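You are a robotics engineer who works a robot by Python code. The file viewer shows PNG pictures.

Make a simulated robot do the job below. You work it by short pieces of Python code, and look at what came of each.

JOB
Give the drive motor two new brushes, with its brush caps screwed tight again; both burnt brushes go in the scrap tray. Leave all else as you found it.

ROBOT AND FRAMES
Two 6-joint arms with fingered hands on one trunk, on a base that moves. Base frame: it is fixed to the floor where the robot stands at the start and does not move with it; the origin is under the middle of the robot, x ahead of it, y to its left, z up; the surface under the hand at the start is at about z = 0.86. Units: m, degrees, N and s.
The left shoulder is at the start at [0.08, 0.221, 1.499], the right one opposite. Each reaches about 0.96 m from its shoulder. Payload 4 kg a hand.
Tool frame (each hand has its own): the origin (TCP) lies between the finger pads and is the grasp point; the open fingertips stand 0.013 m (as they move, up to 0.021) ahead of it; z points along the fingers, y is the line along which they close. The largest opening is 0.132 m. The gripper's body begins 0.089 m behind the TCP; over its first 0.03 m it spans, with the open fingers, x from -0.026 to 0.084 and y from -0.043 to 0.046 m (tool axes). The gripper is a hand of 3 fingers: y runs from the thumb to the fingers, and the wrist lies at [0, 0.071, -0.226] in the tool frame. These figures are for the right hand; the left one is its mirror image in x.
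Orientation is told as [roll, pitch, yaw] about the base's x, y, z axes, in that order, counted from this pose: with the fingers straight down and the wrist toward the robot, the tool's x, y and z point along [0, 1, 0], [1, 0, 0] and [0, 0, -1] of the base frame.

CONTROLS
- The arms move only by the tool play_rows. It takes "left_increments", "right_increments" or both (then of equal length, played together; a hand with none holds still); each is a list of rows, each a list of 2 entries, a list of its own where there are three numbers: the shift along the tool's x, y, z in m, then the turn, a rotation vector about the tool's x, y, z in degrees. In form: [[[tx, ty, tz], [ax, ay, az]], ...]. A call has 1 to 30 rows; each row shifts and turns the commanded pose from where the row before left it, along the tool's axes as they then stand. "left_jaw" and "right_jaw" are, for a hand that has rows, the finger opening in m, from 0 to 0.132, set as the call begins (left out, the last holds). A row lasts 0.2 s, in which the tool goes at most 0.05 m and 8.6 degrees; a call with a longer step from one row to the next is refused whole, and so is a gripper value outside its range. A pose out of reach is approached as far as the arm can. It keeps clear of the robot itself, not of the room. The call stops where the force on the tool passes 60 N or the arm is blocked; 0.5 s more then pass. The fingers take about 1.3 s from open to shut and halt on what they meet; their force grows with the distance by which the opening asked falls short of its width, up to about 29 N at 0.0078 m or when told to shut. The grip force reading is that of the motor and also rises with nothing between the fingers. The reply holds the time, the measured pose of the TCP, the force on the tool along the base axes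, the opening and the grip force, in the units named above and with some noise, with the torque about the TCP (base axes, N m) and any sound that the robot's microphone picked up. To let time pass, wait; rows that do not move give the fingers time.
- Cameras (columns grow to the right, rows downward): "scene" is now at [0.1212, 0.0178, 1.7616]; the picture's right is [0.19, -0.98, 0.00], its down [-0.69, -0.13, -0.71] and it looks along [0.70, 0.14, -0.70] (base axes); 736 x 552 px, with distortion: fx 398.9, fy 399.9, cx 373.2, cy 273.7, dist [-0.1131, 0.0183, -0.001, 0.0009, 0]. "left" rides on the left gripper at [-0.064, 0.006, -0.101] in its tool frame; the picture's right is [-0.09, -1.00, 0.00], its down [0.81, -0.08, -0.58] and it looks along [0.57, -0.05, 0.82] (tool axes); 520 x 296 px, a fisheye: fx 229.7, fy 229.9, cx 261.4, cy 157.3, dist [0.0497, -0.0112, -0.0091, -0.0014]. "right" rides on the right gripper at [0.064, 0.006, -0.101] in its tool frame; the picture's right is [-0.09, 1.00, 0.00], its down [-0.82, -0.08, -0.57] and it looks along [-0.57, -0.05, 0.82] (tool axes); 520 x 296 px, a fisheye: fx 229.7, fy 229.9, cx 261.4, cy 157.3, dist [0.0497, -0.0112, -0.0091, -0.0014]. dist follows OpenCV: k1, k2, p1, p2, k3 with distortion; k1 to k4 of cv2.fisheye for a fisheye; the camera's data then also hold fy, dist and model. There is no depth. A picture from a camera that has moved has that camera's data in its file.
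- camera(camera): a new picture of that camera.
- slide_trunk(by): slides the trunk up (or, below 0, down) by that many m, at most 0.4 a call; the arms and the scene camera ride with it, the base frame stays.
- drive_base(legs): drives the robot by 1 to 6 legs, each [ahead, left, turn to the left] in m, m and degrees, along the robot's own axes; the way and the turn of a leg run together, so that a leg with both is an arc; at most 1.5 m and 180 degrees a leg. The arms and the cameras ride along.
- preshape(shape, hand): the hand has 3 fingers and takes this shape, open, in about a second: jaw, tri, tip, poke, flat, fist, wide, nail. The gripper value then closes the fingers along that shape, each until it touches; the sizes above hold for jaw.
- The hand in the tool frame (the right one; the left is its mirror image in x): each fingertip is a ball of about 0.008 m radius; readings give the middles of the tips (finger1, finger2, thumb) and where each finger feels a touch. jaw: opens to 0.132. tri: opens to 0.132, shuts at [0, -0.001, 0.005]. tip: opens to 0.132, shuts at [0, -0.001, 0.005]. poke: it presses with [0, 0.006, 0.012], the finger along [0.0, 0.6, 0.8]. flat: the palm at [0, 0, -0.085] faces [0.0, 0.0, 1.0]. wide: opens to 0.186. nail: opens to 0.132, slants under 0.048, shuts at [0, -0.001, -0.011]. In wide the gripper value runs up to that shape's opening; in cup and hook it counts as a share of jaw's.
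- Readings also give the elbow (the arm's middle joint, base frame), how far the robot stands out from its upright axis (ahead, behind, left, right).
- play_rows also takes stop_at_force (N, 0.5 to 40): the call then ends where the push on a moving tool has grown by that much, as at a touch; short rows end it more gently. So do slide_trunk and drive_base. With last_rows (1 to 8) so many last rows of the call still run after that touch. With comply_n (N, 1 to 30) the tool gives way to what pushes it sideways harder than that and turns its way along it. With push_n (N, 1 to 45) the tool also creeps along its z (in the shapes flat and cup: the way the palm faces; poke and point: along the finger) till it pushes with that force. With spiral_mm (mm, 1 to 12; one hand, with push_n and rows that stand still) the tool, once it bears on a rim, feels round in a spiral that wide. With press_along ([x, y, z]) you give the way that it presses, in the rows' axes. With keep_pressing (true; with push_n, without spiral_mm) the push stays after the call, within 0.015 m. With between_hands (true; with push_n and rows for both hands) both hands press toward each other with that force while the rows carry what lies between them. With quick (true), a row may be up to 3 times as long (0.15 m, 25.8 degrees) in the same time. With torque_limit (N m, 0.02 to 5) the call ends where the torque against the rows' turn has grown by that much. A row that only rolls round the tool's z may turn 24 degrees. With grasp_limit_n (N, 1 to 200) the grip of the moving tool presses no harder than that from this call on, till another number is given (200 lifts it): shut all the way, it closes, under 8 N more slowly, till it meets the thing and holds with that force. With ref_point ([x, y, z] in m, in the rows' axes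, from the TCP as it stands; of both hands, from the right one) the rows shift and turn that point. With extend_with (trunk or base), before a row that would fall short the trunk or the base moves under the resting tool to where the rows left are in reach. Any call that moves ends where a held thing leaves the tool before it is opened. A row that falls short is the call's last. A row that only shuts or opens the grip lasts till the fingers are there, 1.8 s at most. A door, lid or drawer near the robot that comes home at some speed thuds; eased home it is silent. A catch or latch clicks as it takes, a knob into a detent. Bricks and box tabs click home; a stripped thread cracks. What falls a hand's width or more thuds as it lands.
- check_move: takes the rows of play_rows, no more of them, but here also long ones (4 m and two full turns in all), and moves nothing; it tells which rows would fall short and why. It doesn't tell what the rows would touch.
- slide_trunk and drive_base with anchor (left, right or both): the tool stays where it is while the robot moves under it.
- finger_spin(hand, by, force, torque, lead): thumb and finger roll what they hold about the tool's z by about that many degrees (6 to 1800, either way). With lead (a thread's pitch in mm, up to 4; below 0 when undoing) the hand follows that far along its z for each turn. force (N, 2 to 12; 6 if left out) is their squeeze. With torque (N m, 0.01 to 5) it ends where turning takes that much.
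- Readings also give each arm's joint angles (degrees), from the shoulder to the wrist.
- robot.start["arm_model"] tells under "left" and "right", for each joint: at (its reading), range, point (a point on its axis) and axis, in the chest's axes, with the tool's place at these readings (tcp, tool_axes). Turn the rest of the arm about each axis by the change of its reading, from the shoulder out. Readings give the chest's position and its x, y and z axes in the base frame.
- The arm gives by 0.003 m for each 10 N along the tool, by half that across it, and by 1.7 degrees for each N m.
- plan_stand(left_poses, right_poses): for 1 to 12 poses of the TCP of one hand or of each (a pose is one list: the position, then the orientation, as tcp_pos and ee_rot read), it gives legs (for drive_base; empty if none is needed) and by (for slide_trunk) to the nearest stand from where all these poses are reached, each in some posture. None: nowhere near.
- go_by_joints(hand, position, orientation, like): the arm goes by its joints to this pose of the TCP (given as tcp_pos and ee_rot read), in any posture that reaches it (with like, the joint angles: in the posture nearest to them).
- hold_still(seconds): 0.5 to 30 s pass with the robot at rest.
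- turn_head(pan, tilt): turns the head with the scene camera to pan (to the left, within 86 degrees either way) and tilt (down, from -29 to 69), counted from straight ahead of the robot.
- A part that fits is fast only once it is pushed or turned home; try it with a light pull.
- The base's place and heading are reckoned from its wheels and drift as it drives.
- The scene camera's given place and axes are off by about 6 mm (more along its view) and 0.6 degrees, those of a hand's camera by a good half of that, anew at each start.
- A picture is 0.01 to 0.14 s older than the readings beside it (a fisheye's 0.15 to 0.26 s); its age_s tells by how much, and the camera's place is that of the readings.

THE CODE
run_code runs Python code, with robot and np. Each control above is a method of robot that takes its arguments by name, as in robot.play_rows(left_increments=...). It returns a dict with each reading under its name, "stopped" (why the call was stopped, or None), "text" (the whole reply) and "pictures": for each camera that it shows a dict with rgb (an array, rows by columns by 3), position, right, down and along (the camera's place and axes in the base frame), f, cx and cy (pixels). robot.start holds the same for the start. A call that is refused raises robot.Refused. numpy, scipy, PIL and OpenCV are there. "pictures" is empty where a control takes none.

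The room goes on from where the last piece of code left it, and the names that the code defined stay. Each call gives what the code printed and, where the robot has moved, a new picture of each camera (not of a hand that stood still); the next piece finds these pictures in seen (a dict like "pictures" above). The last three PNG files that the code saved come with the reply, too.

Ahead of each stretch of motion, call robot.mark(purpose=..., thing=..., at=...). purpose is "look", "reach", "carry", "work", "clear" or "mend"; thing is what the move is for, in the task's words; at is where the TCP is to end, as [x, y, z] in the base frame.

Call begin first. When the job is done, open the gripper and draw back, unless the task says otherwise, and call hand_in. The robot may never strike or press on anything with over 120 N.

Request:
begin()

```text
The code runs in /workdir/runs/start0.
clock: 0.0
left_tcp_pos: [0.689, 0.4439, 0.9874]
left_ee_rot: [10.6, -26.7, -2.5]
left_force: [-0.6, -0.1, 0.1]
left_moment: [0.05, 0.02, 0.02]
left_opening: 0.1319
left_grasp_force: 0.0
left_shape: jaw
left_fingertips: [[-0.0121, 0.0747, 0.0045], [0.0123, 0.0745, 0.0051], [-0.0004, -0.0751, 0.0035]]
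left_joint angles: [17.8, 35.9, 0.0, 60.8, -12.8, -106.3, -17.0]
left_elbow: [0.3187, 0.2952, 1.2188]
right_tcp_pos: [0.6695, -0.1349, 0.9846]
right_ee_rot: [-0.1, 0.1, 0.0]
right_force: [0.6, -0.4, 0.8]
right_moment: [-0.01, 0.0, 0.0]
right_opening: 0.1318
right_grasp_force: 0.1
right_shape: jaw
right_fingertips: [[0.0122, 0.0736, 0.005], [-0.0124, 0.0742, 0.0048], [-0.0004, -0.0741, 0.0041]]
right_joint angles: [-7.4, 58.1, 0.0, 17.9, 5.2, -115.5, 7.9]
right_elbow: [0.4134, -0.1766, 1.3352]
trunk travel left (down, up): [-0.752, 0.088]
robot x, y, heading: [-0.001, -0.0008, -0.0]
stands out: [0.799, 0.29, 0.466, 0.3]
chest position: [0.006, 0.0021, 1.499]
chest axes: [[1.0, 0.0, -0.0038], [0.0, 1.0, -0.0008], [0.0038, 0.0008, 1.0]]
head pan, tilt: [11.0, 44.3]
at 0 s; pictures: scene, right, left
```

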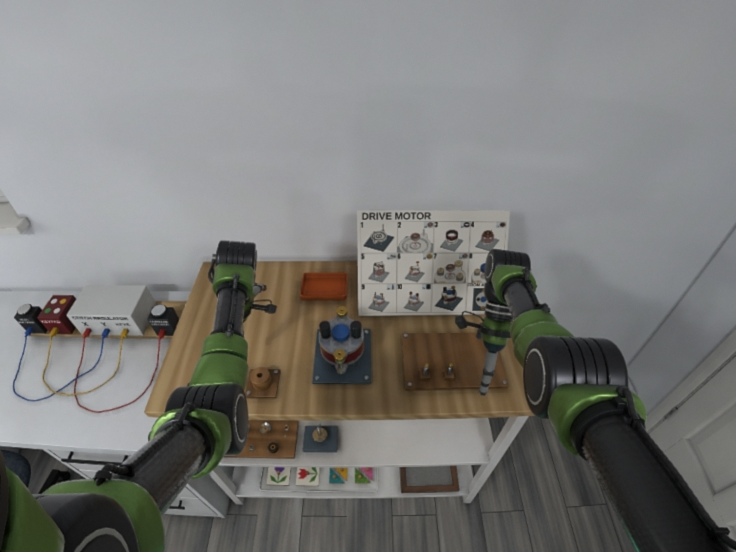

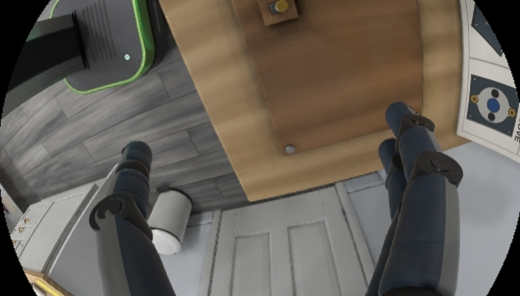

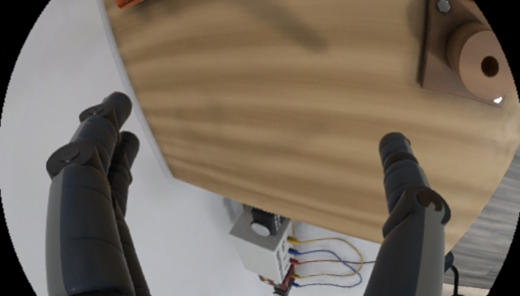

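```python
from PIL import Image
import cv2, json
print(robot.start.keys())
print(robot.start['arm_model'])
P=robot.start['pictures']
for k,v in P.items(): print(k,{a:(b if a!='rgb' else b.shape) for a,b in v.items()})
def crop(p,box,s,name):
    im=Image.fromarray(p['rgb']).crop(box); im=im.resize((im.width*s,im.height*s),Image.LANCZOS); im.save(name)
crop(P['scene'],(350,200,520,325),7,'a.png')
crop(P['scene'],(235,260,395,410),7,'b.png')
crop(P['scene'],(385,310,535,420),7,'c.png')
```

```text
dict_keys(['stopped', 'text', 'clock', 'left_tcp_pos', 'left_ee_rot', 'left_force', 'left_moment', 'left_opening', 'left_grasp_force', 'left_shape', 'left_fingertips', 'left_joint angles', 'left_elbow', 'right_tcp_pos', 'right_ee_rot', 'right_force', 'right_moment', 'right_opening', 'right_grasp_force', 'right_shape', 'right_fingertips', 'right_joint angles', 'right_elbow', 'trunk travel left (down, up)', 'robot x, y, heading', 'stands out', 'chest position', 'chest axes', 'head pan, tilt', 'pictures', 'arm_model'])
{'left': {'at': [17.82, 35.88, 0.0, 60.84, -12.82, -106.26, -17.04], 'range': [[-107.0, 107.0], [-66.0, 124.0], [0.0, 0.0], [2.0, 147.0], [-164.0, 164.0], [-115.0, 115.0], [-172.0, 172.0]], 'point': [[0.0739, 0.2196, 0.1042], [0.0743, 0.2197, 0.0006], [0.1374, 0.2399, -0.0903], [0.3138, 0.2966, -0.28], [0.4216, 0.3312, -0.3044], [0.6414, 0.4019, -0.2763], [0.6259, 0.4125, -0.3437]], 'axis': [[-0.0038, -0.0008, 1.0], [0.3061, -0.952, 0.0004], [0.0, 0.0, 0.0], [0.3061, -0.952, 0.0004], [-0.945, -0.3039, -0.1209], [0.3241, -0.9202, -0.2198], [0.2219, -0.1519, 0.9632]], 'slides': [False, False, False, False, False, False, False], 'tcp': [0.6815, 0.4419, -0.5059], 'tool_axes': [[-0.0403, 0.9855, 0.1647], [0.889, -0.0399, 0.4562], [0.4562, 0.1648, -0.8745]]}, 'right': {'at':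 [-7.37, 58.1, 0.0, 17.88, 5.22, -115.54, 7.93], 'range': [[-107.0, 107.0], [-66.0, 124.0], [0.0, 0.0], [2.0, 147.0], [-164.0, 164.0], [-115.0, 115.0], [-172.0, 172.0]], 'point': [[0.0739, -0.2221, 0.1039], [0.0743, -0.222, 0.0003], [0.1692, -0.2097, -0.0588], [0.4105, -0.1785, -0.1644], [0.5069, -0.166, -0.2273], [0.7309, -0.137, -0.2828], [0.6862, -0.137, -0.3367]], 'axis': [[0.0038, 0.0008, -1.0], [0.1283, -0.9917, -0.0003], [0.0, 0.0, 0.0], [0.1283, -0.9917, -0.0003], [0.9631, 0.1246, -0.2385], [0.1062, -0.9904, -0.0887], [-0.6383, 0.0005, -0.7698]], 'slides': [False, False, False, False, False, False, False], 'tcp': [0.6615, -0.1368, -0.5088], 'tool_axes': [[0.0, 1.0, 0.0006], [1.0, 0.0, 0.0058], [0.0058, 0.0006, -1.0]]}}
scene {'position': array([0.1212, 0.0178, 1.7616]), 'right': array([ 0.1911, -0.9816,  0.    ]), 'down': array([-0.6887, -0.1341, -0.7125]), 'along': array([ 0.6994,  0.1362, -0.7016]), 'f': 398.9, 'cx': 373.2, 'cy': 273.7, 'fy': 399.9, 'dist': array([-0.1131,  0.0183, -0.001 ,  0.0009,  0.    ]), 'model': 'radial', 'age_s': 0.088, 'rgb': (552, 736, 3)}
right {'position': array([ 0.6749, -0.0716,  1.0858]), 'right': array([ 0.9958, -0.0918, -0.0023]), 'down': array([-0.0737, -0.8144,  0.5756]), 'along': array([-0.0547, -0.573 , -0.8177]), 'f': 229.7, 'cx': 261.4, 'cy': 157.3, 'fy': 229.9, 'dist': array([ 0.0497, -0.0112, -0.0091, -0.0014]), 'model': 'fisheye', 'age_s': 0.191, 'rgb': (296, 520, 3)}
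left {'position': array([0.6511, 0.363 , 1.0676]), 'right': array([-0.8856, -0.0535, -0.4615]), 'down': array([-0.3577,  0.7125,  0.6037]), 'along': array([ 0.2965,  0.6996, -0.6501]), 'f': 229.7, 'cx': 261.4, 'cy': 157.3, 'fy': 229.9, 'dist': array([ 0.0497, -0.0112, -0.0091, -0.0014]), 'model': 'fisheye', 'age_s': 0.246, 'rgb': (296, 520, 3)}
at 0 s; pictures: a.png, b.png, c.png
```

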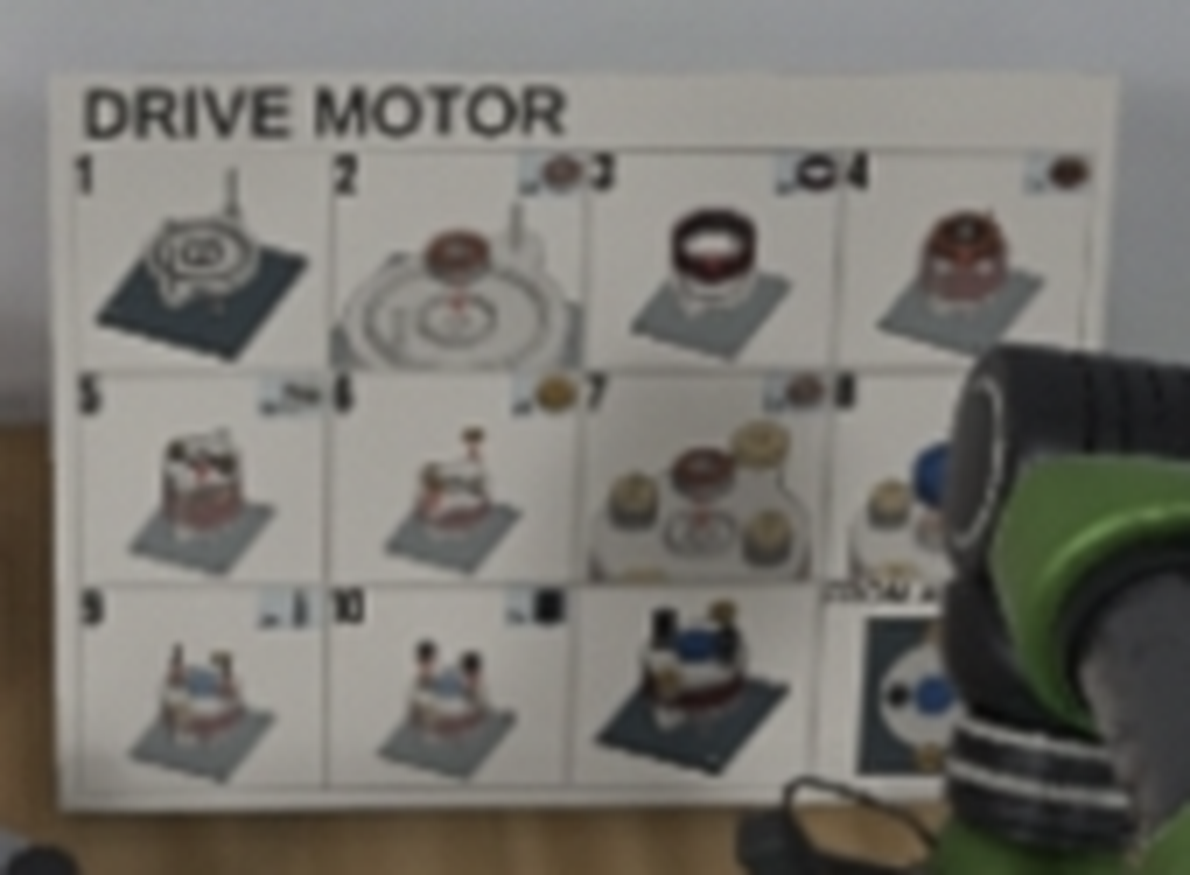

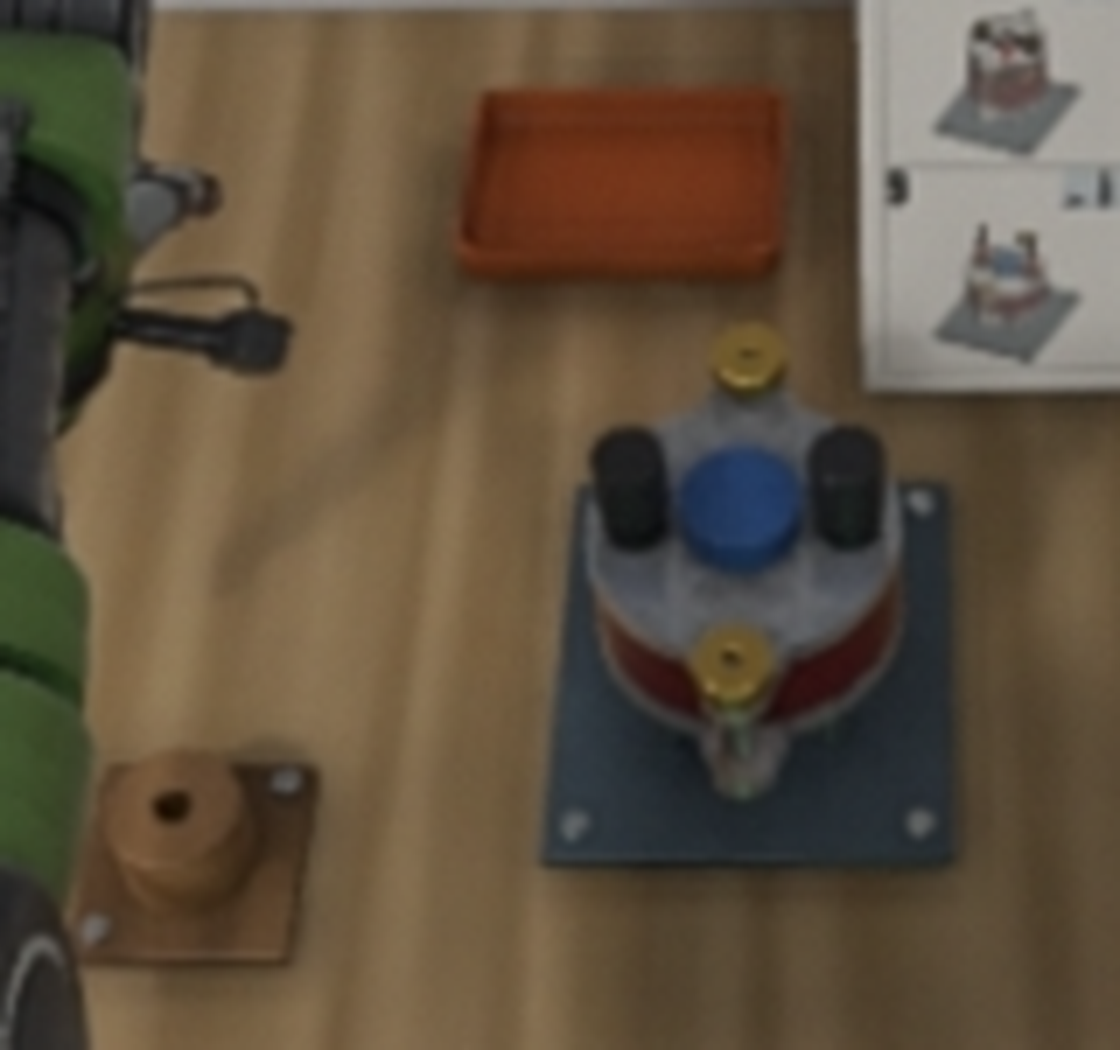

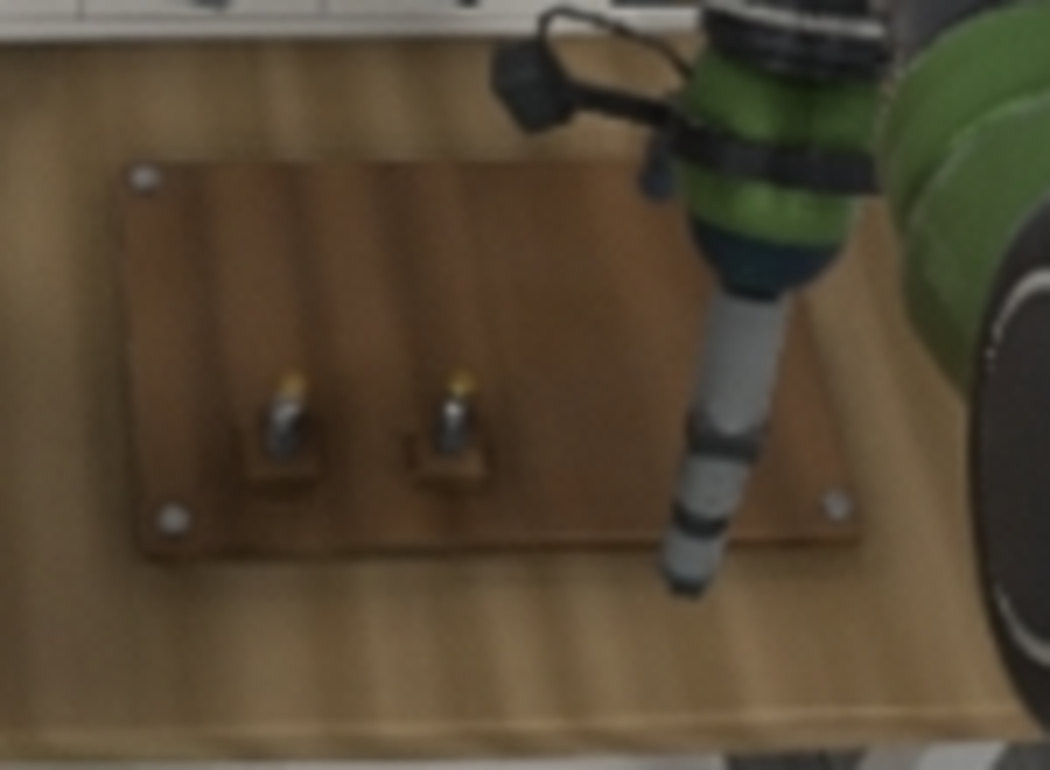

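```python
from scipy.spatial.transform import Rotation as Rot
def avgpic(cam,n=8):
    ps=[robot.camera(camera=cam)['pictures'][cam] for _ in range(n)]
    p=dict(ps[-1]); p['rgb']=np.clip(np.mean([q['rgb'].astype(float) for q in ps],0)+.5,0,255).astype(np.uint8)
    for k in ['position','right','down','along']: p[k]=np.mean([q[k] for q in ps],0)
    return p
def Kof(p): return np.array([[p['f'],0,p['cx']],[0,p['fy'],p['cy']],[0,0,1.]])
def Rof(p): return np.array([p['right'],p['down'],p['along']]).T
def ray(p,uv):
    pt=np.array(uv,float).reshape(1,1,2)
    if p['model']=='fisheye': n=cv2.fisheye.undistortPoints(pt,Kof(p),np.array(p['dist'],float))
    else: n=cv2.undistortPointsIter(pt,Kof(p),np.array(p['dist'],float),None,None,(3,50,1e-9))
    d=Rof(p)@np.array([*n.ravel(),1]); return d/np.linalg.norm(d)
def onz(p,uv,z):
    d=ray(p,uv); return p['position']+d*(z-p['position'][2])/d[2]
def proj(p,X):
    X=np.atleast_2d(np.array(X,float)); c=(X-p['position'])@Rof(p)
    if p['model']=='fisheye':
        r=np.hypot(c[:,0],c[:,1]); th=np.arctan2(r,c[:,2]); k=p['dist']
        td=th*(1+k[0]*th**2+k[1]*th**4+k[2]*th**6+k[3]*th**8); r=np.maximum(r,1e-12)
        uv=np.c_[p['f']*td*c[:,0]/r+p['cx'],p['fy']*td*c[:,1]/r+p['cy']]
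    else: uv=cv2.projectPoints(c.reshape(-1,1,3),np.zeros(3),np.zeros(3),Kof(p),np.array(p['dist'],float))[0].reshape(-1,2)
    return uv
def tri(obs):
    A=np.zeros((3,3));b=np.zeros(3)
    for p,uv in obs:
        d=ray(p,uv);M=np.eye(3)-np.outer(d,d);A+=M;b+=M@p['position']
    X=np.linalg.solve(A,b); return X,[np.round(proj(p,X)[0]-uv,1) for p,uv in obs]
from PIL import ImageDraw
def zoom(p,box,s,name,gain=1.0,gamma=1.0,pts=None,grid=10):
    a=p['rgb'].astype(float)/255; a=np.clip((a*gain),0,1)**gamma
    im=Image.fromarray((a*255).astype(np.uint8)).crop(box); im=im.resize((im.width*s,im.height*s),Image.BICUBIC)
    d=ImageDraw.Draw(im)
    if grid:
        for u in range((box[0]//grid+1)*grid,box[2],grid):
            x=(u-box[0]+.5)*s; d.line([x,0,x,8],fill=(255,255,0)); d.text((x+2,8),str(u),fill=(255,255,0))
        for v in range((box[1]//grid+1)*grid,box[3],grid):
            y=(v-box[1]+.5)*s; d.line([0,y,8,y],fill=(255,255,0)); d.text((10,y-5),str(v),fill=(255,255,0))
    if pts is not None:
        for u,v in pts:
            x=(u-box[0]+.5)*s;y=(v-box[1]+.5)*s; d.ellipse([x-1.5,y-1.5,x+1.5,y+1.5],fill=(0,255,0))
    im.save(name)
S0=avgpic('scene',12); R0=avgpic('right',6); L0=avgpic('left',6)
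zoom(S0,(300,295,385,390),12,'a.png',1.5,0.8)
zoom(S0,(405,345,470,395),16,'b.png',1.7,0.8)
zoom(R0,(220,0,340,60),9,'c.png',1.5,0.8)
np.set_printoptions(precision=4,suppress=True)
for n,uv in dict(plateFL=(313,383),plateFR=(371,383),plateBR=(370,329),boardFL=(405,389),boardFR=(507,387),boardBL=(402,333),benchFR=(532,414),benchFL=(146,415),benchBL=(203,262),trayFL=(301,299),trayFR=(346,299)).items(): print(n,onz(S0,uv,0.86))
print(tri([(S0,(504,382)),(R0,(290,149))]))
print(tri([(S0,(451,365)),(R0,(281,6))]))
print(tri([(S0,(259.5,375)),(L0,(489,66))]))
print(tri([(S0,(276,371.5)),(L0,(443,6))]))
print(tri([(S0,(532,414)),(R0,(249,201))]))
```

```text
plateFL [0.6023 0.2677 0.86  ]
plateFR [0.6315 0.1229 0.86  ]
plateBR [0.7997 0.1592 0.86  ]
boardFL [0.6309 0.0357 0.86  ]
boardFR [ 0.6824 -0.2196  0.86  ]
boardBL [0.803  0.0682 0.86  ]
benchFR [ 0.6171 -0.2789  0.86  ]
benchFL [0.4254 0.6488 0.86  ]
benchBL [0.9646 0.771  0.86  ]
trayFL [0.8706 0.3874 0.86  ]
trayFR [0.8972 0.2529 0.86  ]
(array([ 0.6922, -0.2122,  0.8692]), [array([ 0.8, -0.6]), array([-1.4, -1.9])])
(array([ 0.6884, -0.0678,  0.9123]), [array([-0.3, -0.1]), array([-0.2,  1.2])])
(array([0.5704, 0.3833, 0.9105]), [array([2.4, 0.1]), array([-0.2,  9.2])])
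(array([0.6061, 0.3598, 0.8805]), [array([ 2.1, -0.5]), array([1.8, 7.2])])
(array([ 0.629 , -0.2894,  0.8589]), [array([ 3.8, -3.6]), array([-6. , -7.2])])
at 0 s; pictures: a.png, b.png, c.png
```

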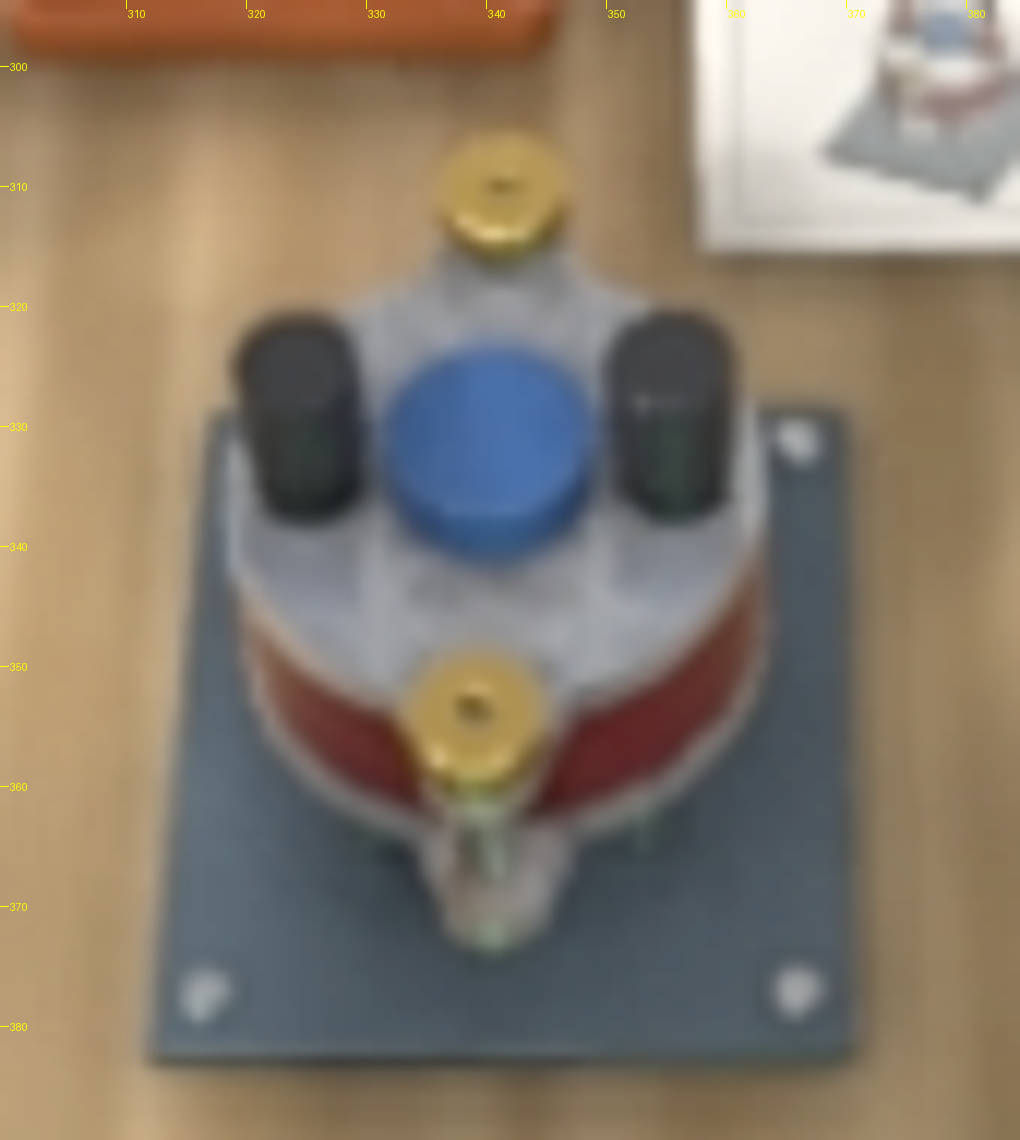

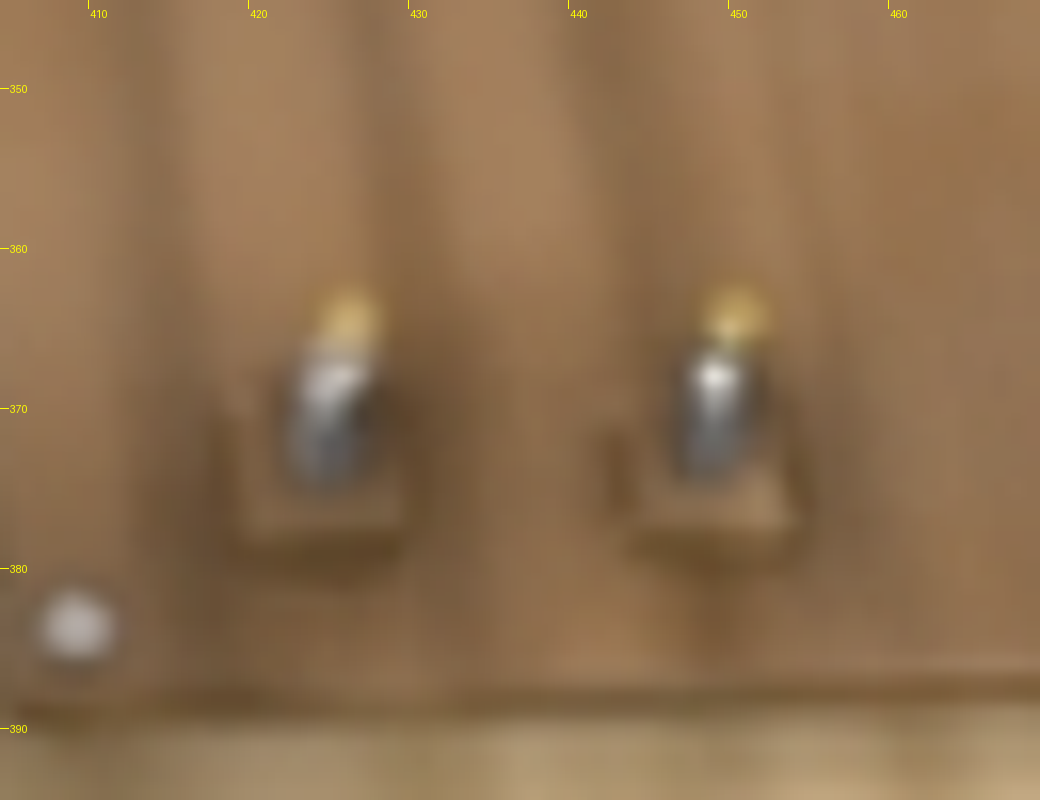

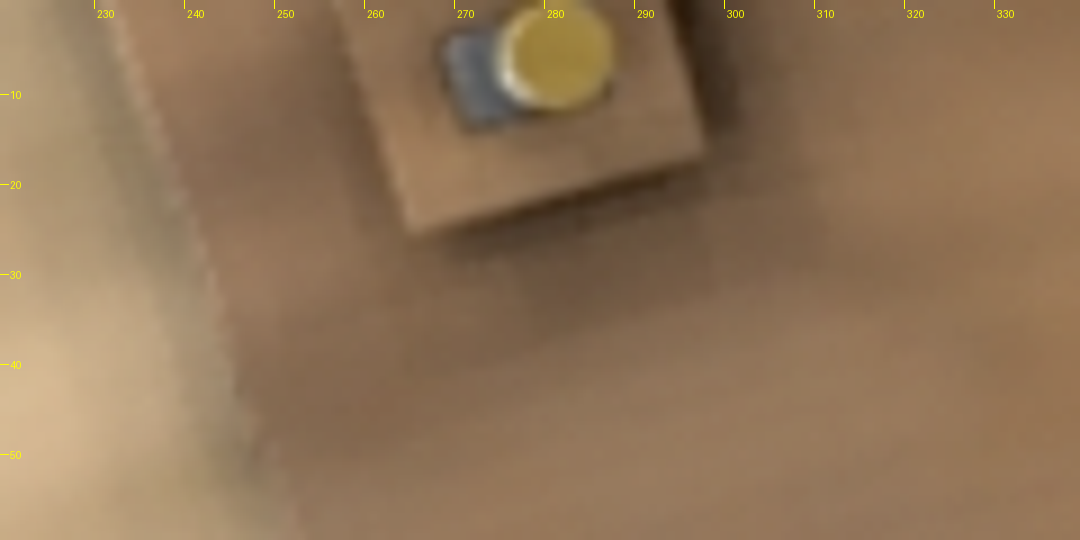

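```python
from scipy.optimize import least_squares
AM=robot.start['arm_model']
R0T=np.array([[0,1,0],[1,0,0],[0,0,-1.]]).T
def rpy2R(rpy): return Rot.from_euler('xyz',rpy,degrees=True).as_matrix()@R0T
def R2rpy(R): return Rot.from_matrix(R@R0T.T).as_euler('xyz',degrees=True)
print(rpy2R(robot.start['left_ee_rot']).T, AM['left']['tool_axes'])
def rod(a,t):
    K=np.array([[0,-a[2],a[1]],[a[2],0,-a[0]],[-a[1],a[0],0]]); return np.eye(3)+np.sin(t)*K+(1-np.cos(t))*K@K
def fk(h,q,full=False):
    m=AM[h];R=np.eye(3);t=np.zeros(3);pts=[]
    for i in range(7):
        p=np.array(m['point'][i]); pts.append(R@p+t)
        if i==2: continue
        a=np.array(m['axis'][i]);a=a/np.linalg.norm(a);Ri=rod(a,np.radians(q[i]-m['at'][i]))
        t=t+R@(p-Ri@p);R=R@Ri
    P=R@np.array(m['tcp'])+t;RT=R@np.array(m['tool_axes']).T
    return (P,RT,pts) if full else (P,RT)
IDX=[0,1,3,4,5,6]
def ik(h,P,RT,stand,q0=None):
    # stand: x,y,heading,chest z
    Rb=Rot.from_euler('z',stand[2],degrees=True).as_matrix(); c=np.array([stand[0],stand[1],stand[3]])+Rb@np.array([0.007,0.002,0])
    Pl=Rb.T@(np.array(P)-c);Rl=Rb.T@RT
    rg=np.array(AM[h]['range'])[IDX]
    def f(x):
        q=np.zeros(7);q[IDX]=x;p,r=fk(h,q); return np.r_[(p-Pl)*1000,Rot.from_matrix(r@Rl.T).as_rotvec()*200]
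    x0=np.clip(np.array(q0 if q0 is not None else [0,45,0,45,0,-90,0],float)[IDX],rg[:,0]+.5,rg[:,1]-.5)
    s=least_squares(f,x0,bounds=(rg[:,0],rg[:,1]),max_nfev=60)
    q=np.zeros(7);q[IDX]=s.x; return q,np.linalg.norm(s.fun)
TH=11.4
U=np.array([np.cos(np.radians(TH)),np.sin(np.radians(TH)),0]);V=np.array([-U[1],U[0],0]);Z=np.array([0,0,1.])
def B(u,v,z): return u*U+v*V+z*Z
def toB(p): return np.array([p@U,p@V,p[2]])
for z in [0.94,0.95,0.96,0.97]: print(z,toB(onz(S0,(324.3,325.3),z)),toB(onz(S0,(355.5,324.8),z)))
for uv in [(316.6,377.2),(366,376.8),(366,331)]: print('screw',toB(onz(S0,uv,0.87)))
for uv in [(305,273),(346.5,273),(301,294.5),(346,294.5)]: print('tray',toB(onz(S0,uv,0.88)))
for uv in [(426.3,364.3),(450.6,364)]: print('brush',toB(onz(S0,uv,0.912)))
for uv in [(356,315.5),(500,315),(357,210.5),(510,210.5)]: print('sheet',toB(onz(S0,uv,0.86)),ray(S0,uv))
for z in [0.15,0.25,0.35]: print('base',onz(R0,(152,55),z),onz(R0,(90,93),z),onz(R0,(143,3),z))
zoom(R0,(0,0,260,150),4,'a.png',1.5,0.8)
zoom(S0,(130,240,560,552),3,'b.png',1.3,0.8,grid=20)
```

```text
[[-0.0397  0.9856  0.1643]
 [ 0.8925 -0.039   0.4493]
 [ 0.4493  0.1645 -0.8781]] [[-0.0403, 0.9855, 0.1647], [0.889, -0.0399, 0.4562], [0.4562, 0.1648, -0.8745]]
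0.94 [0.7664 0.1166 0.94  ] [0.7678 0.0353 0.94  ]
0.95 [0.7586 0.1151 0.95  ] [0.76   0.0348 0.95  ]
0.96 [0.7508 0.1136 0.96  ] [0.7521 0.0343 0.96  ]
0.97 [0.7429 0.1121 0.97  ] [0.7443 0.0338 0.97  ]
screw [0.6543 0.1341 0.87  ]
screw [0.6554 0.0083 0.87  ]
screw [0.8008 0.0091 0.87  ]
tray [1.0222 0.2036 0.88  ]
tray [1.0214 0.0718 0.88  ]
tray [0.9302 0.2051 0.88  ]
tray [0.9296 0.0696 0.88  ]
brush [ 0.6642 -0.1419  0.912 ]
brush [ 0.6641 -0.2027  0.912 ]
sheet [0.8649 0.0388 0.86  ] [ 0.6151  0.1635 -0.7713]
sheet [ 0.8622 -0.3852  0.86  ] [ 0.6525 -0.1834 -0.7353]
sheet [1.3842 0.0475 0.86  ] [ 0.7902  0.1949 -0.581 ]
sheet [ 1.3852 -0.5493  0.86  ] [ 0.8183 -0.1718 -0.5485]
base [ 0.203  -0.1633  0.15  ] [-0.1999 -0.2619  0.15  ] [0.212 0.062 0.15 ]
base [ 0.2534 -0.1535  0.25  ] [-0.1064 -0.2416  0.25  ] [0.2615 0.0477 0.25  ]
base [ 0.3038 -0.1437  0.35  ] [-0.0129 -0.2213  0.35  ] [0.3109 0.0334 0.35  ]
at 0 s; pictures: a.png, b.png
```

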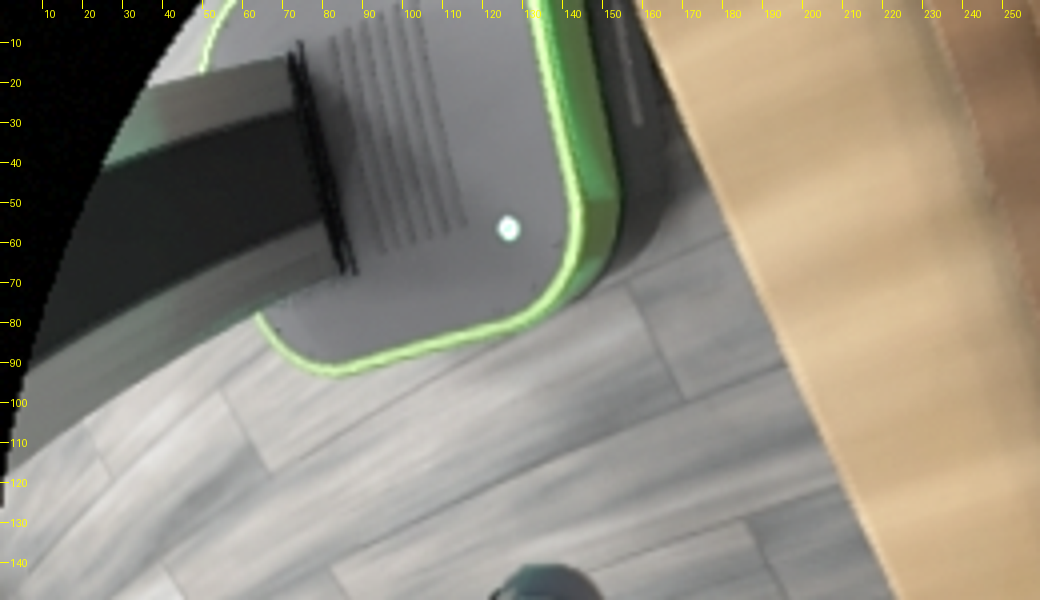

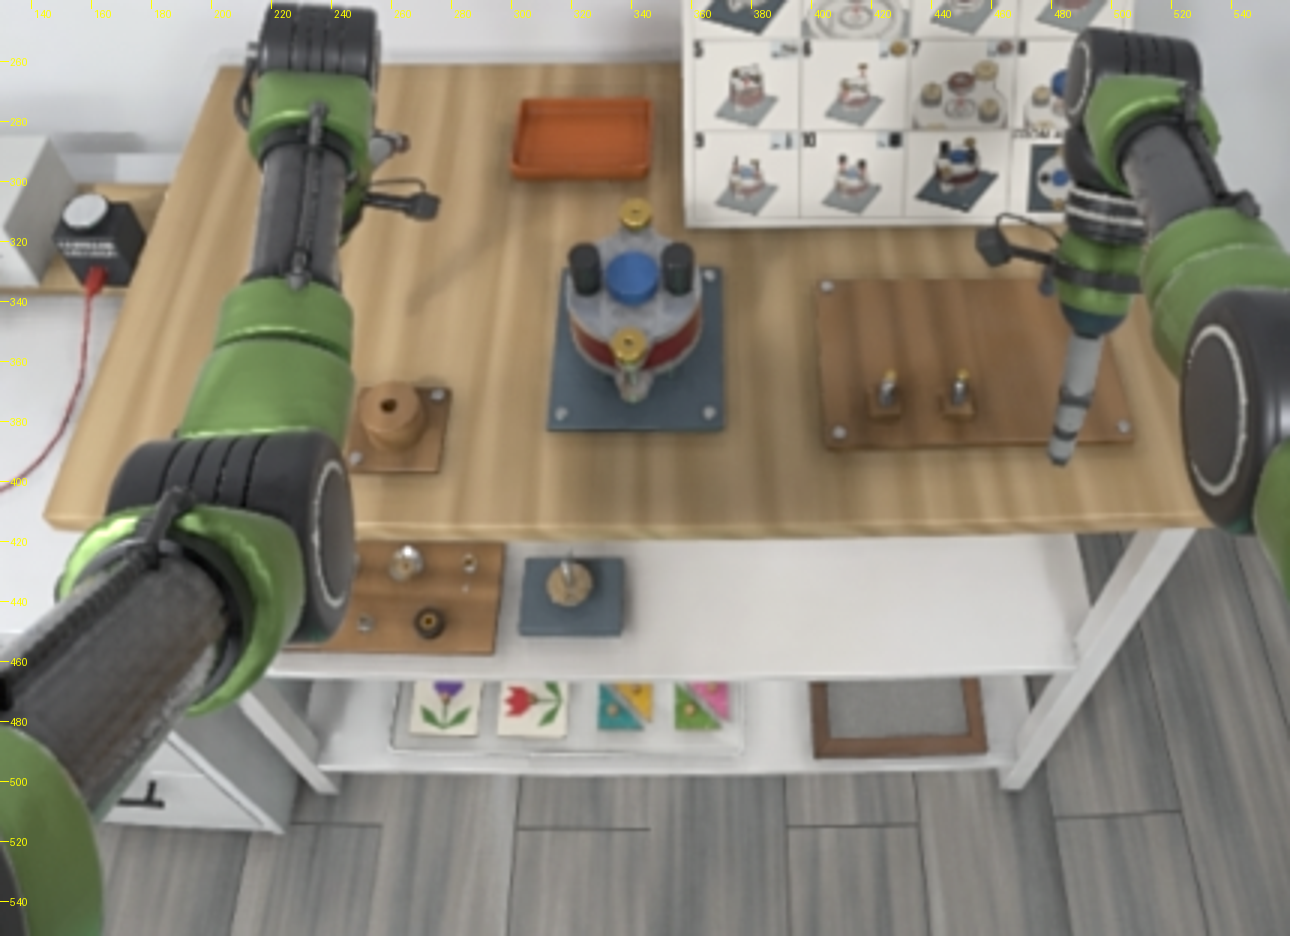

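```python
def marg(h,q):
    rg=np.array(AM[h]['range'],float)[IDX]; x=q[IDX]; m=np.minimum(x-rg[:,0],rg[:,1]-x); m[2]-=12; return m.min()
def RB(yaw,pitch=0,roll=0): return Rot.from_euler('z',TH,degrees=True).as_matrix()@rpy2R([roll,0,yaw]) if pitch==0 else Rot.from_euler('z',TH,degrees=True).as_matrix()@Rot.from_euler('y',pitch,degrees=True).as_matrix()@rpy2R([roll,0,yaw])
def test(h,pts,yaw,stand,pitch=0):
    ms=[];q=None
    for p in pts:
        q,e=ik(h,B(*p),RB(yaw,pitch),stand,q)
        ms.append(marg(h,q) if e<0.5 else -e)
    return ms
caps=[(0.728,0.109,0.98),(0.728,0.109,1.04),(0.728,0.033,0.98),(0.728,0.033,1.04)]
socks=[(0.664,-0.142,0.905),(0.664,-0.203,0.905),(0.664,-0.142,0.96)]
import time;t=time.time()
for su,sv in [(0.12,0.07),(0.18,0.07),(0.18,0.15)]:
  for cz in [1.58]:
    s=B(su,sv,0); st=(s[0],s[1],TH,cz)
    print('stand',su,sv,cz)
    for yaw in [-90,-60,-45,-30,0,30,45,60,90]:
        print(yaw,'L caps',np.round(test('left',caps,yaw,st)),'R caps',np.round(test('right',caps,yaw,st)),'R sock',np.round(test('right',socks,yaw,st)),'L sock',np.round(test('left',socks,yaw,st)))
print(time.time()-t)
```

```text
stand 0.12 0.07 1.58
-90 L caps [17.  7. -3.  9.] R caps [40. 33. 35. 27.] R sock [28. 24. 20.] L sock [-68. -95. -47.]
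-60 L caps [  8. -11. -18.   6.] R caps [23. 18. 20. 11.] R sock [14. 12.  5.] L sock [ -77. -103.  -56.]
-45 L caps [ -3. -14. -22.  -3.] R caps [ 7. 12. 15.  4.] R sock [ 9.  8. -4.] L sock [ -78. -104.  -58.]
-30 L caps [ -6. -11. -24.  -5.] R caps [-7.  7. 12. -4.] R sock [  6.   5. -21.] L sock [ -78. -103.  -57.]
0 L caps [ -5. -12. -20.  -1.] R caps [-20.  -1.  -5. -12.] R sock [  4.   4. -33.] L sock [-69. -94. -48.]
30 L caps [12. -4. -8.  7.] R caps [-24.  -5.  -6. -11.] R sock [  6.   8. -23.] L sock [-54. -78. -32.]
45 L caps [15.  4.  7. 12.] R caps [-22.  -3.  -3. -14.] R sock [ 9. 11. -6.] L sock [-45. -68. -22.]
60 L caps [20. 11. 23. 18.] R caps [-18.   6.   8. -11.] R sock [13. 17.  4.] L sock [-35. -59. -11.]
90 L caps [35. 27. 40. 33.] R caps [-3.  9. 17.  7.] R sock [27. 31. 19.] L sock [-15. -41.  20.]
stand 0.18 0.07 1.58
-90 L caps [9. 0. 9. 0.] R caps [38. 30. 32. 24.] R sock [25. 20. 17.] L sock [-45. -73. -24.]
-60 L caps [ -9. -51.   2. -29.] R caps [22. 14. 15.  7.] R sock [9. 6. 1.] L sock [-53. -80. -32.]
-45 L caps [-19. -45.  -6. -25.] R caps [15.  6.  8. -3.] R sock [  4.   1. -19.] L sock [-54. -80. -33.]
-30 L caps [-20. -43.  -5. -24.] R caps [  9.  -3.   2. -31.] R sock [ -2.  -8. -38.] L sock [-53. -78. -32.]
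0 L caps [-19. -45.  -9. -28.] R caps [  2. -29. -19. -45.] R sock [-16. -14. -56.] L sock [-43. -68. -22.]
30 L caps [  2. -30.   9.  -3.] R caps [  1. -26. -20. -43.] R sock [ -4.   1. -41.] L sock [-27. -52.  -5.]
45 L caps [ 8. -2. 15.  6.] R caps [  1. -27. -19. -45.] R sock [  3.   6. -22.] L sock [-17. -42.  -4.]
60 L caps [15.  7. 22. 14.] R caps [  2. -29.  -9. -51.] R sock [ 9. 13.  0.] L sock [ -7. -32. -15.]
90 L caps [32. 24. 38. 30.] R caps [9. 0. 9. 0.] R sock [23. 29. 16.] L sock [ 23. -13. -36.]
stand 0.18 0.15 1.58
-90 L caps [10.  0. -3.  4.] R caps [31. 24. 25. 17.] R sock [19. 16. 11.] L sock [ -82. -113.  -61.]
-60 L caps [  3. -28. -15.  -2.] R caps [15.  7.  9.  1.] R sock [  5.   4. -13.] L sock [ -89. -119.  -69.]
-45 L caps [  2. -26. -17. -10.] R caps [  7.  -4.   2. -27.] R sock [  1.   0. -33.] L sock [ -89. -119.  -69.]
-30 L caps [  1. -25. -18.  -9.] R caps [  1. -32. -16. -53.] R sock [ -8.  -6. -47.] L sock [ -87. -116.  -66.]
0 L caps [  3. -28. -11.   0.] R caps [-20. -46. -36. -56.] R sock [-13.  -4. -53.] L sock [ -77. -105.  -55.]
30 L caps [ 9. -2. 13.  8.] R caps [-21. -44. -37. -57.] R sock [  2.   6. -26.] L sock [-60. -88. -37.]
45 L caps [15.  6. 24. 14.] R caps [-20. -46. -41. -61.] R sock [ 7. 12. -4.] L sock [-50. -79. -27.]
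60 L caps [22. 14. 30. 22.] R caps [ -9. -51.  -9. -45.] R sock [14. 19.  6.] L sock [-40. -69. -16.]
90 L caps [39. 31. 46. 37.] R caps [ 9.  1. 11.  3.] R sock [30. 36. 23.] L sock [-22. -53.  -1.]
5.904655456542969
at 0 s; pictures: none, as the robot has not moved
```

```python
def test(h,pts,yaw,stand,pitch=0):
    ms=[];sg=1 if h=='left' else -1
    for p in pts:
        best=-999
        for j7 in [100,-100]:
            q,e=ik(h,B(*p),RB(yaw,pitch),stand,[0,45,0,45,0,-60,j7])
            best=max(best,marg(h,q) if e<0.5 else -e)
            if best>0: break
        ms.append(best)
    return ms
tray=[(0.96,0.12,0.905),(0.93,0.12,1.0)]
for su,sv,hd in [(0.16,0.07,TH),(0.2,0.12,TH),(0.19,0.1,TH+15)]:
  for cz in [1.5]:
    s=B(su,sv,0); st=(s[0],s[1],hd,cz)
    print('stand',su,sv,hd,cz)
    for yaw in [90,110,130,150]:
        print(yaw,'L caps',np.round(test('left',caps,yaw,st)),'R caps',np.round(test('right',caps,-yaw,st)),'R sock',np.round(test('right',socks,-yaw,st)),'L sock',np.round(test('left',socks,yaw,st)),'R tray',np.round(test('right',tray,-yaw,st)),np.round(test('right',tray,-yaw,st,-30)),'L tray',np.round(test('left',tray,yaw,st)))
```

```text
stand 0.16 0.07 11.4 1.5
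90 L caps [22. 15. 29. 21.] R caps [29. 21. 22. 15.] R sock [15. 10.  8.] L sock [42. 23. 45.] R tray [-82. -32.] [-29.  36.] L tray [-68. -19.]
110 L caps [33. 25. 39. 31.] R caps [39. 31. 33. 25.] R sock [27. 22. 20.] L sock [27. 25. 23.] R tray [-70. -19.] [-22.  41.] L tray [-54.  -4.]
130 L caps [26. 22. 18. 15.] R caps [18. 15. 26. 22.] R sock [37. 35. 29.] L sock [ -4. -13.  -6.] R tray [-60.  -8.] [-18.  41.] L tray [-43.  19.]
150 L caps [  3.   2. -15. -18.] R caps [-15. -18.   3.   2.] R sock [30. 36. 26.] L sock [15. 23. 13.] R tray [-55.  -2.] [-18.  -2.] L tray [-36.  15.]
stand 0.2 0.12 11.4 1.5
90 L caps [25. 18. 32. 24.] R caps [23. 16. 17. 10.] R sock [9. 5. 2.] L sock [40. 15. 40.] R tray [-48.   4.] [19. 52.] L tray [-48.   2.]
110 L caps [36. 27. 32. 28.] R caps [34. 26. 28. 20.] R sock [21. 16. 14.] L sock [19. 18. 16.] R tray [-34.  26.] [26. 58.] L tray [-35.  26.]
130 L caps [18. 15. 10.  8.] R caps [21. 18. 30. 24.] R sock [33. 29. 24.] L sock [-11.   1. -14.] R tray [-24.  33.] [29. 43.] L tray [-24.  33.]
150 L caps [-14. -17.  -6.  -9.] R caps [-6. -9.  8.  6.] R sock [30. 33. 21.] L sock [24. 21. 20.] R tray [-17.   7.] [12.  7.] L tray [-18.   7.]
stand 0.19 0.1 26.4 1.5
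90 L caps [27. 20. 34. 26.] R caps [22. 14. 15.  8.] R sock [ 7.  1. -1.] L sock [ 16. -21.  34.] R tray [-19.  31.] [41. 49.] L tray [-93. -43.]
110 L caps [38. 30. 39. 34.] R caps [30. 23. 27. 19.] R sock [19. 13. 12.] L sock [ 26. -12.  24.] R tray [-5. 40.] [44. 51.] L tray [-80. -29.]
130 L caps [23. 20. 16. 14.] R caps [19. 16. 24. 17.] R sock [27. 26. 18.] L sock [ -4. -13.  -7.] R tray [15. 29.] [45. 40.] L tray [-70. -17.]
150 L caps [ -1.  -4. -19. -22.] R caps [-10. -13.   7.   5.] R sock [24. 27. 16.] L sock [ 19. -12.  15.] R tray [12.  6.] [7. 5.] L tray [-64. -10.]
at 0 s; pictures: none, as the robot has not moved
```

```python
from scipy.spatial.transform import Slerp
last=robot.start
def pose(h,r=None):
    r=r or last; return np.array(r[h+'_tcp_pos'],float),rpy2R(r[h+'_ee_rot'])
def curve(wps,blend=0.03):
    # dense polyline through waypoints with rounded corners; wps: [(p,R),...]
    P=[np.array(w[0],float) for w in wps]; RR=Rot.from_matrix(np.array([w[1] for w in wps])); sl=Slerp(np.arange(len(P)),RR)
    ps=[P[0]];ts=[0.]
    n=len(P)
    def add(p,t): ps.append(p);ts.append(t)
    prev=(P[0],0.)
    for i in range(1,n):
        if i<n-1:
            la=np.linalg.norm(P[i]-P[i-1]);lb=np.linalg.norm(P[i+1]-P[i])
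            bl=wps[i][2] if len(wps[i])>2 else blend
            fa=min(0.5,bl/max(la,1e-6));fb=min(0.5,bl/max(lb,1e-6))
            a=(P[i]+(P[i-1]-P[i])*fa,i-fa);b=(P[i]+(P[i+1]-P[i])*fb,i+fb)
        else: a=(P[i],float(i))
        for s in np.linspace(0,1,41)[1:]: add(prev[0]+(a[0]-prev[0])*s,prev[1]+(a[1]-prev[1])*s)
        if i<n-1:
            for s in np.linspace(0,1,21)[1:]: add((1-s)**2*a[0]+2*s*(1-s)*P[i]+s*s*b[0],(1-s)**2*a[1]+2*s*(1-s)*i+s*s*b[1])
            prev=b
    return np.array(ps),np.clip(np.array(ts),0,n-1),sl
def samples(wps,n=None,vmax=0.04,wmax=7.5,blend=0.03,ease=0.25):
    ps,ts,sl=curve(wps,blend);Rs=sl(ts)
    d=np.linalg.norm(np.diff(ps,axis=0),axis=1)/vmax; a=np.degrees((Rs[:-1].inv()*Rs[1:]).magnitude())/wmax
    c=np.r_[0,np.cumsum(np.maximum(d,a)+1e-9)]
    if n is None: n=int(max(2,np.ceil(c[-1]/(1-ease))))
    x=np.linspace(0,1,401);v=np.minimum(1,np.minimum(x,1-x)/max(ease,1e-6)+1e-6);s=np.r_[0,np.cumsum((v[1:]+v[:-1])/2)];s/=s[-1]
    ci=np.interp(np.linspace(0,1,n+1),x,s)*c[-1]
    P=np.c_[[np.interp(ci,c,ps[:,k]) for k in range(3)]].T; R=sl(np.interp(ci,c,ts)).as_matrix()
    return P,R
def torows(P,R):
    return [[(R[i].T@(P[i+1]-P[i])).round(6).tolist(),Rot.from_matrix(R[i].T@R[i+1]).as_rotvec(degrees=True).round(4).tolist()] for i in range(len(P)-1)]
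def stand_now(r=None):
    r=r or last; s=r['robot x, y, heading']; return (s[0],s[1],s[2],r['chest position'][2])
def ikpath(h,P,R,st=None,q=None,verbose=False):
    st=st or stand_now(); q=np.array(last[h+'_joint angles']) if q is None else q; out=[]
    for p,r in zip(P,R):
        q,e=ik(h,p,r,st,q); out.append(round(marg(h,q)) if e<0.5 else -round(e,1))
        if verbose: print(q.round(0),round(e,1))
    return out,q
def show(r,hs=('left','right')):
    print('t',r['clock'],'stopped',r['stopped'])
    for h in hs:
        p,R=pose(h,r); print(h,'B',toB(p),'rpyB',(R2rpy(R)-[0,0,TH]).round(1),'F',r[h+'_force'],'M',r[h+'_moment'],'open',r[h+'_opening'],'grip',r[h+'_grasp_force'],'q',r[h+'_joint angles'])
s=B(0.17,0.10,0); ST=(s[0],s[1],TH+7,1.5)
print('L',np.round(test('left',caps,120,ST)),'R',np.round(test('right',caps,-120,ST)),np.round(test('right',socks,-120,ST)),[np.round(test('right',[(0.965,0.125,0.89),(0.93,0.12,1.0)],-120,ST,pt)) for pt in (-20,-30,-40)])
for y in (-60,-90,-150,-165): print(y,np.round(test('right',caps,y,ST)),np.round(test('right',socks,y,ST)))
Rb=Rot.from_euler('z',ST[2],degrees=True).as_matrix()
def pre(p,R): return Rb.T@(p-np.array([ST[0],ST[1],0])),Rb.T@R
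HL=pre(B(0.73,0.20,1.06),RB(120)); HR=pre(B(0.69,-0.13,1.05),RB(-120))
print(HL[0],HR[0])
pl,Rl=pose('left');pr,Rr=pose('right')
PL,RL=samples([(pl,Rl),HL],n=25)
mid=(pr+np.array([-0.005,-0.02,0.0]),rpy2R([0,0,-45]))
PR,RR=samples([(pr,Rr),mid,HR],n=25)
print(ikpath('left',PL,RL));print(ikpath('right',PR,RR))
print(robot.check_move(left_increments=torows(PL,RL),right_increments=torows(PR,RR))['text'])
```

```text
L [33. 29. 27. 24.] R [31. 27. 34. 26.] [29. 23. 21.] [array([-7., 50.]), array([11., 55.]), array([16., 60.])]
-60 [  7.   0.   1. -24.] [-21. -33. -47.]
-90 [24. 17. 18. 10.] [10.  5.  3.]
-150 [ -8. -11.   7.   5.] [30. 33. 22.]
-165 [  5.   3. -14. -17.] [20. 31. 17.]
[0.568 0.031 1.06 ] [ 0.4881 -0.2917  1.05  ]
([10, 9, 8, 7, 4, 2, np.float64(-3.0), np.float64(-12.3), np.float64(-19.0), np.float64(-23.0), np.float64(-24.3), np.float64(-23.1), np.float64(-19.4), np.float64(-13.5), np.float64(-5.6), 1, 4, 7, 10, 14, 17, 20, 22, 23, 24, 24], array([-15.2161,  18.7233,   0.    ,  99.3144,  30.4188, -90.6772,
       136.2325]))
([np.float64(-3.3), np.float64(-3.1), np.float64(-2.8), np.float64(-2.2), np.float64(-1.1), -7, np.float64(-0.8), np.float64(-3.8), np.float64(-8.0), np.float64(-14.0), np.float64(-22.3), np.float64(-31.4), np.float64(-44.9), np.float64(-59.0), np.float64(-73.1), np.float64(-87.2), np.float64(-101.2), np.float64(-115.1), np.float64(-128.8), np.float64(-142.2), np.float64(-153.9), np.float64(-163.4), np.float64(-170.6), np.float64(-175.7), np.float64(-178.7), np.float64(-179.7)], array([ 20.6995,  62.327 ,   0.    ,   2.    ,  41.8367, -96.3689,
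       100.694 ]))
left hand would fall short: row 6, 7, 8, 9, 10, 11, 12, 13, 14, 15, 16, 17, 18, 19, 20, 21, 22, 24 (row 6: joint 5 at its end (1 is at the shoulder); short by 0.007 m and 2.0 degrees; another posture of the arm reaches the last pose; with extend_with the robot looks for a place from which the rows are in reach)
right hand would fall short: row 6, 8, 9, 10, 11, 12, 13, 14, 15, 16, 17, 18, 19, 21 (row 6: joint 3 at its end (1 is at the shoulder); short by 0.004 m and 6.0 degrees; another posture of the arm reaches the last pose; with extend_with the robot looks for a place from which the rows are in reach)
left fingertips at the last pose, as now bent (base frame): [[0.549, 0.102, 1.056], [0.526, 0.093, 1.056], [0.596, -0.039, 1.057]]
right fingertips at the last pose, as now bent (base frame): [[0.449, -0.359, 1.047], [0.43, -0.345, 1.047], [0.529, -0.233, 1.048]]
at 0 s; pictures: scene
```

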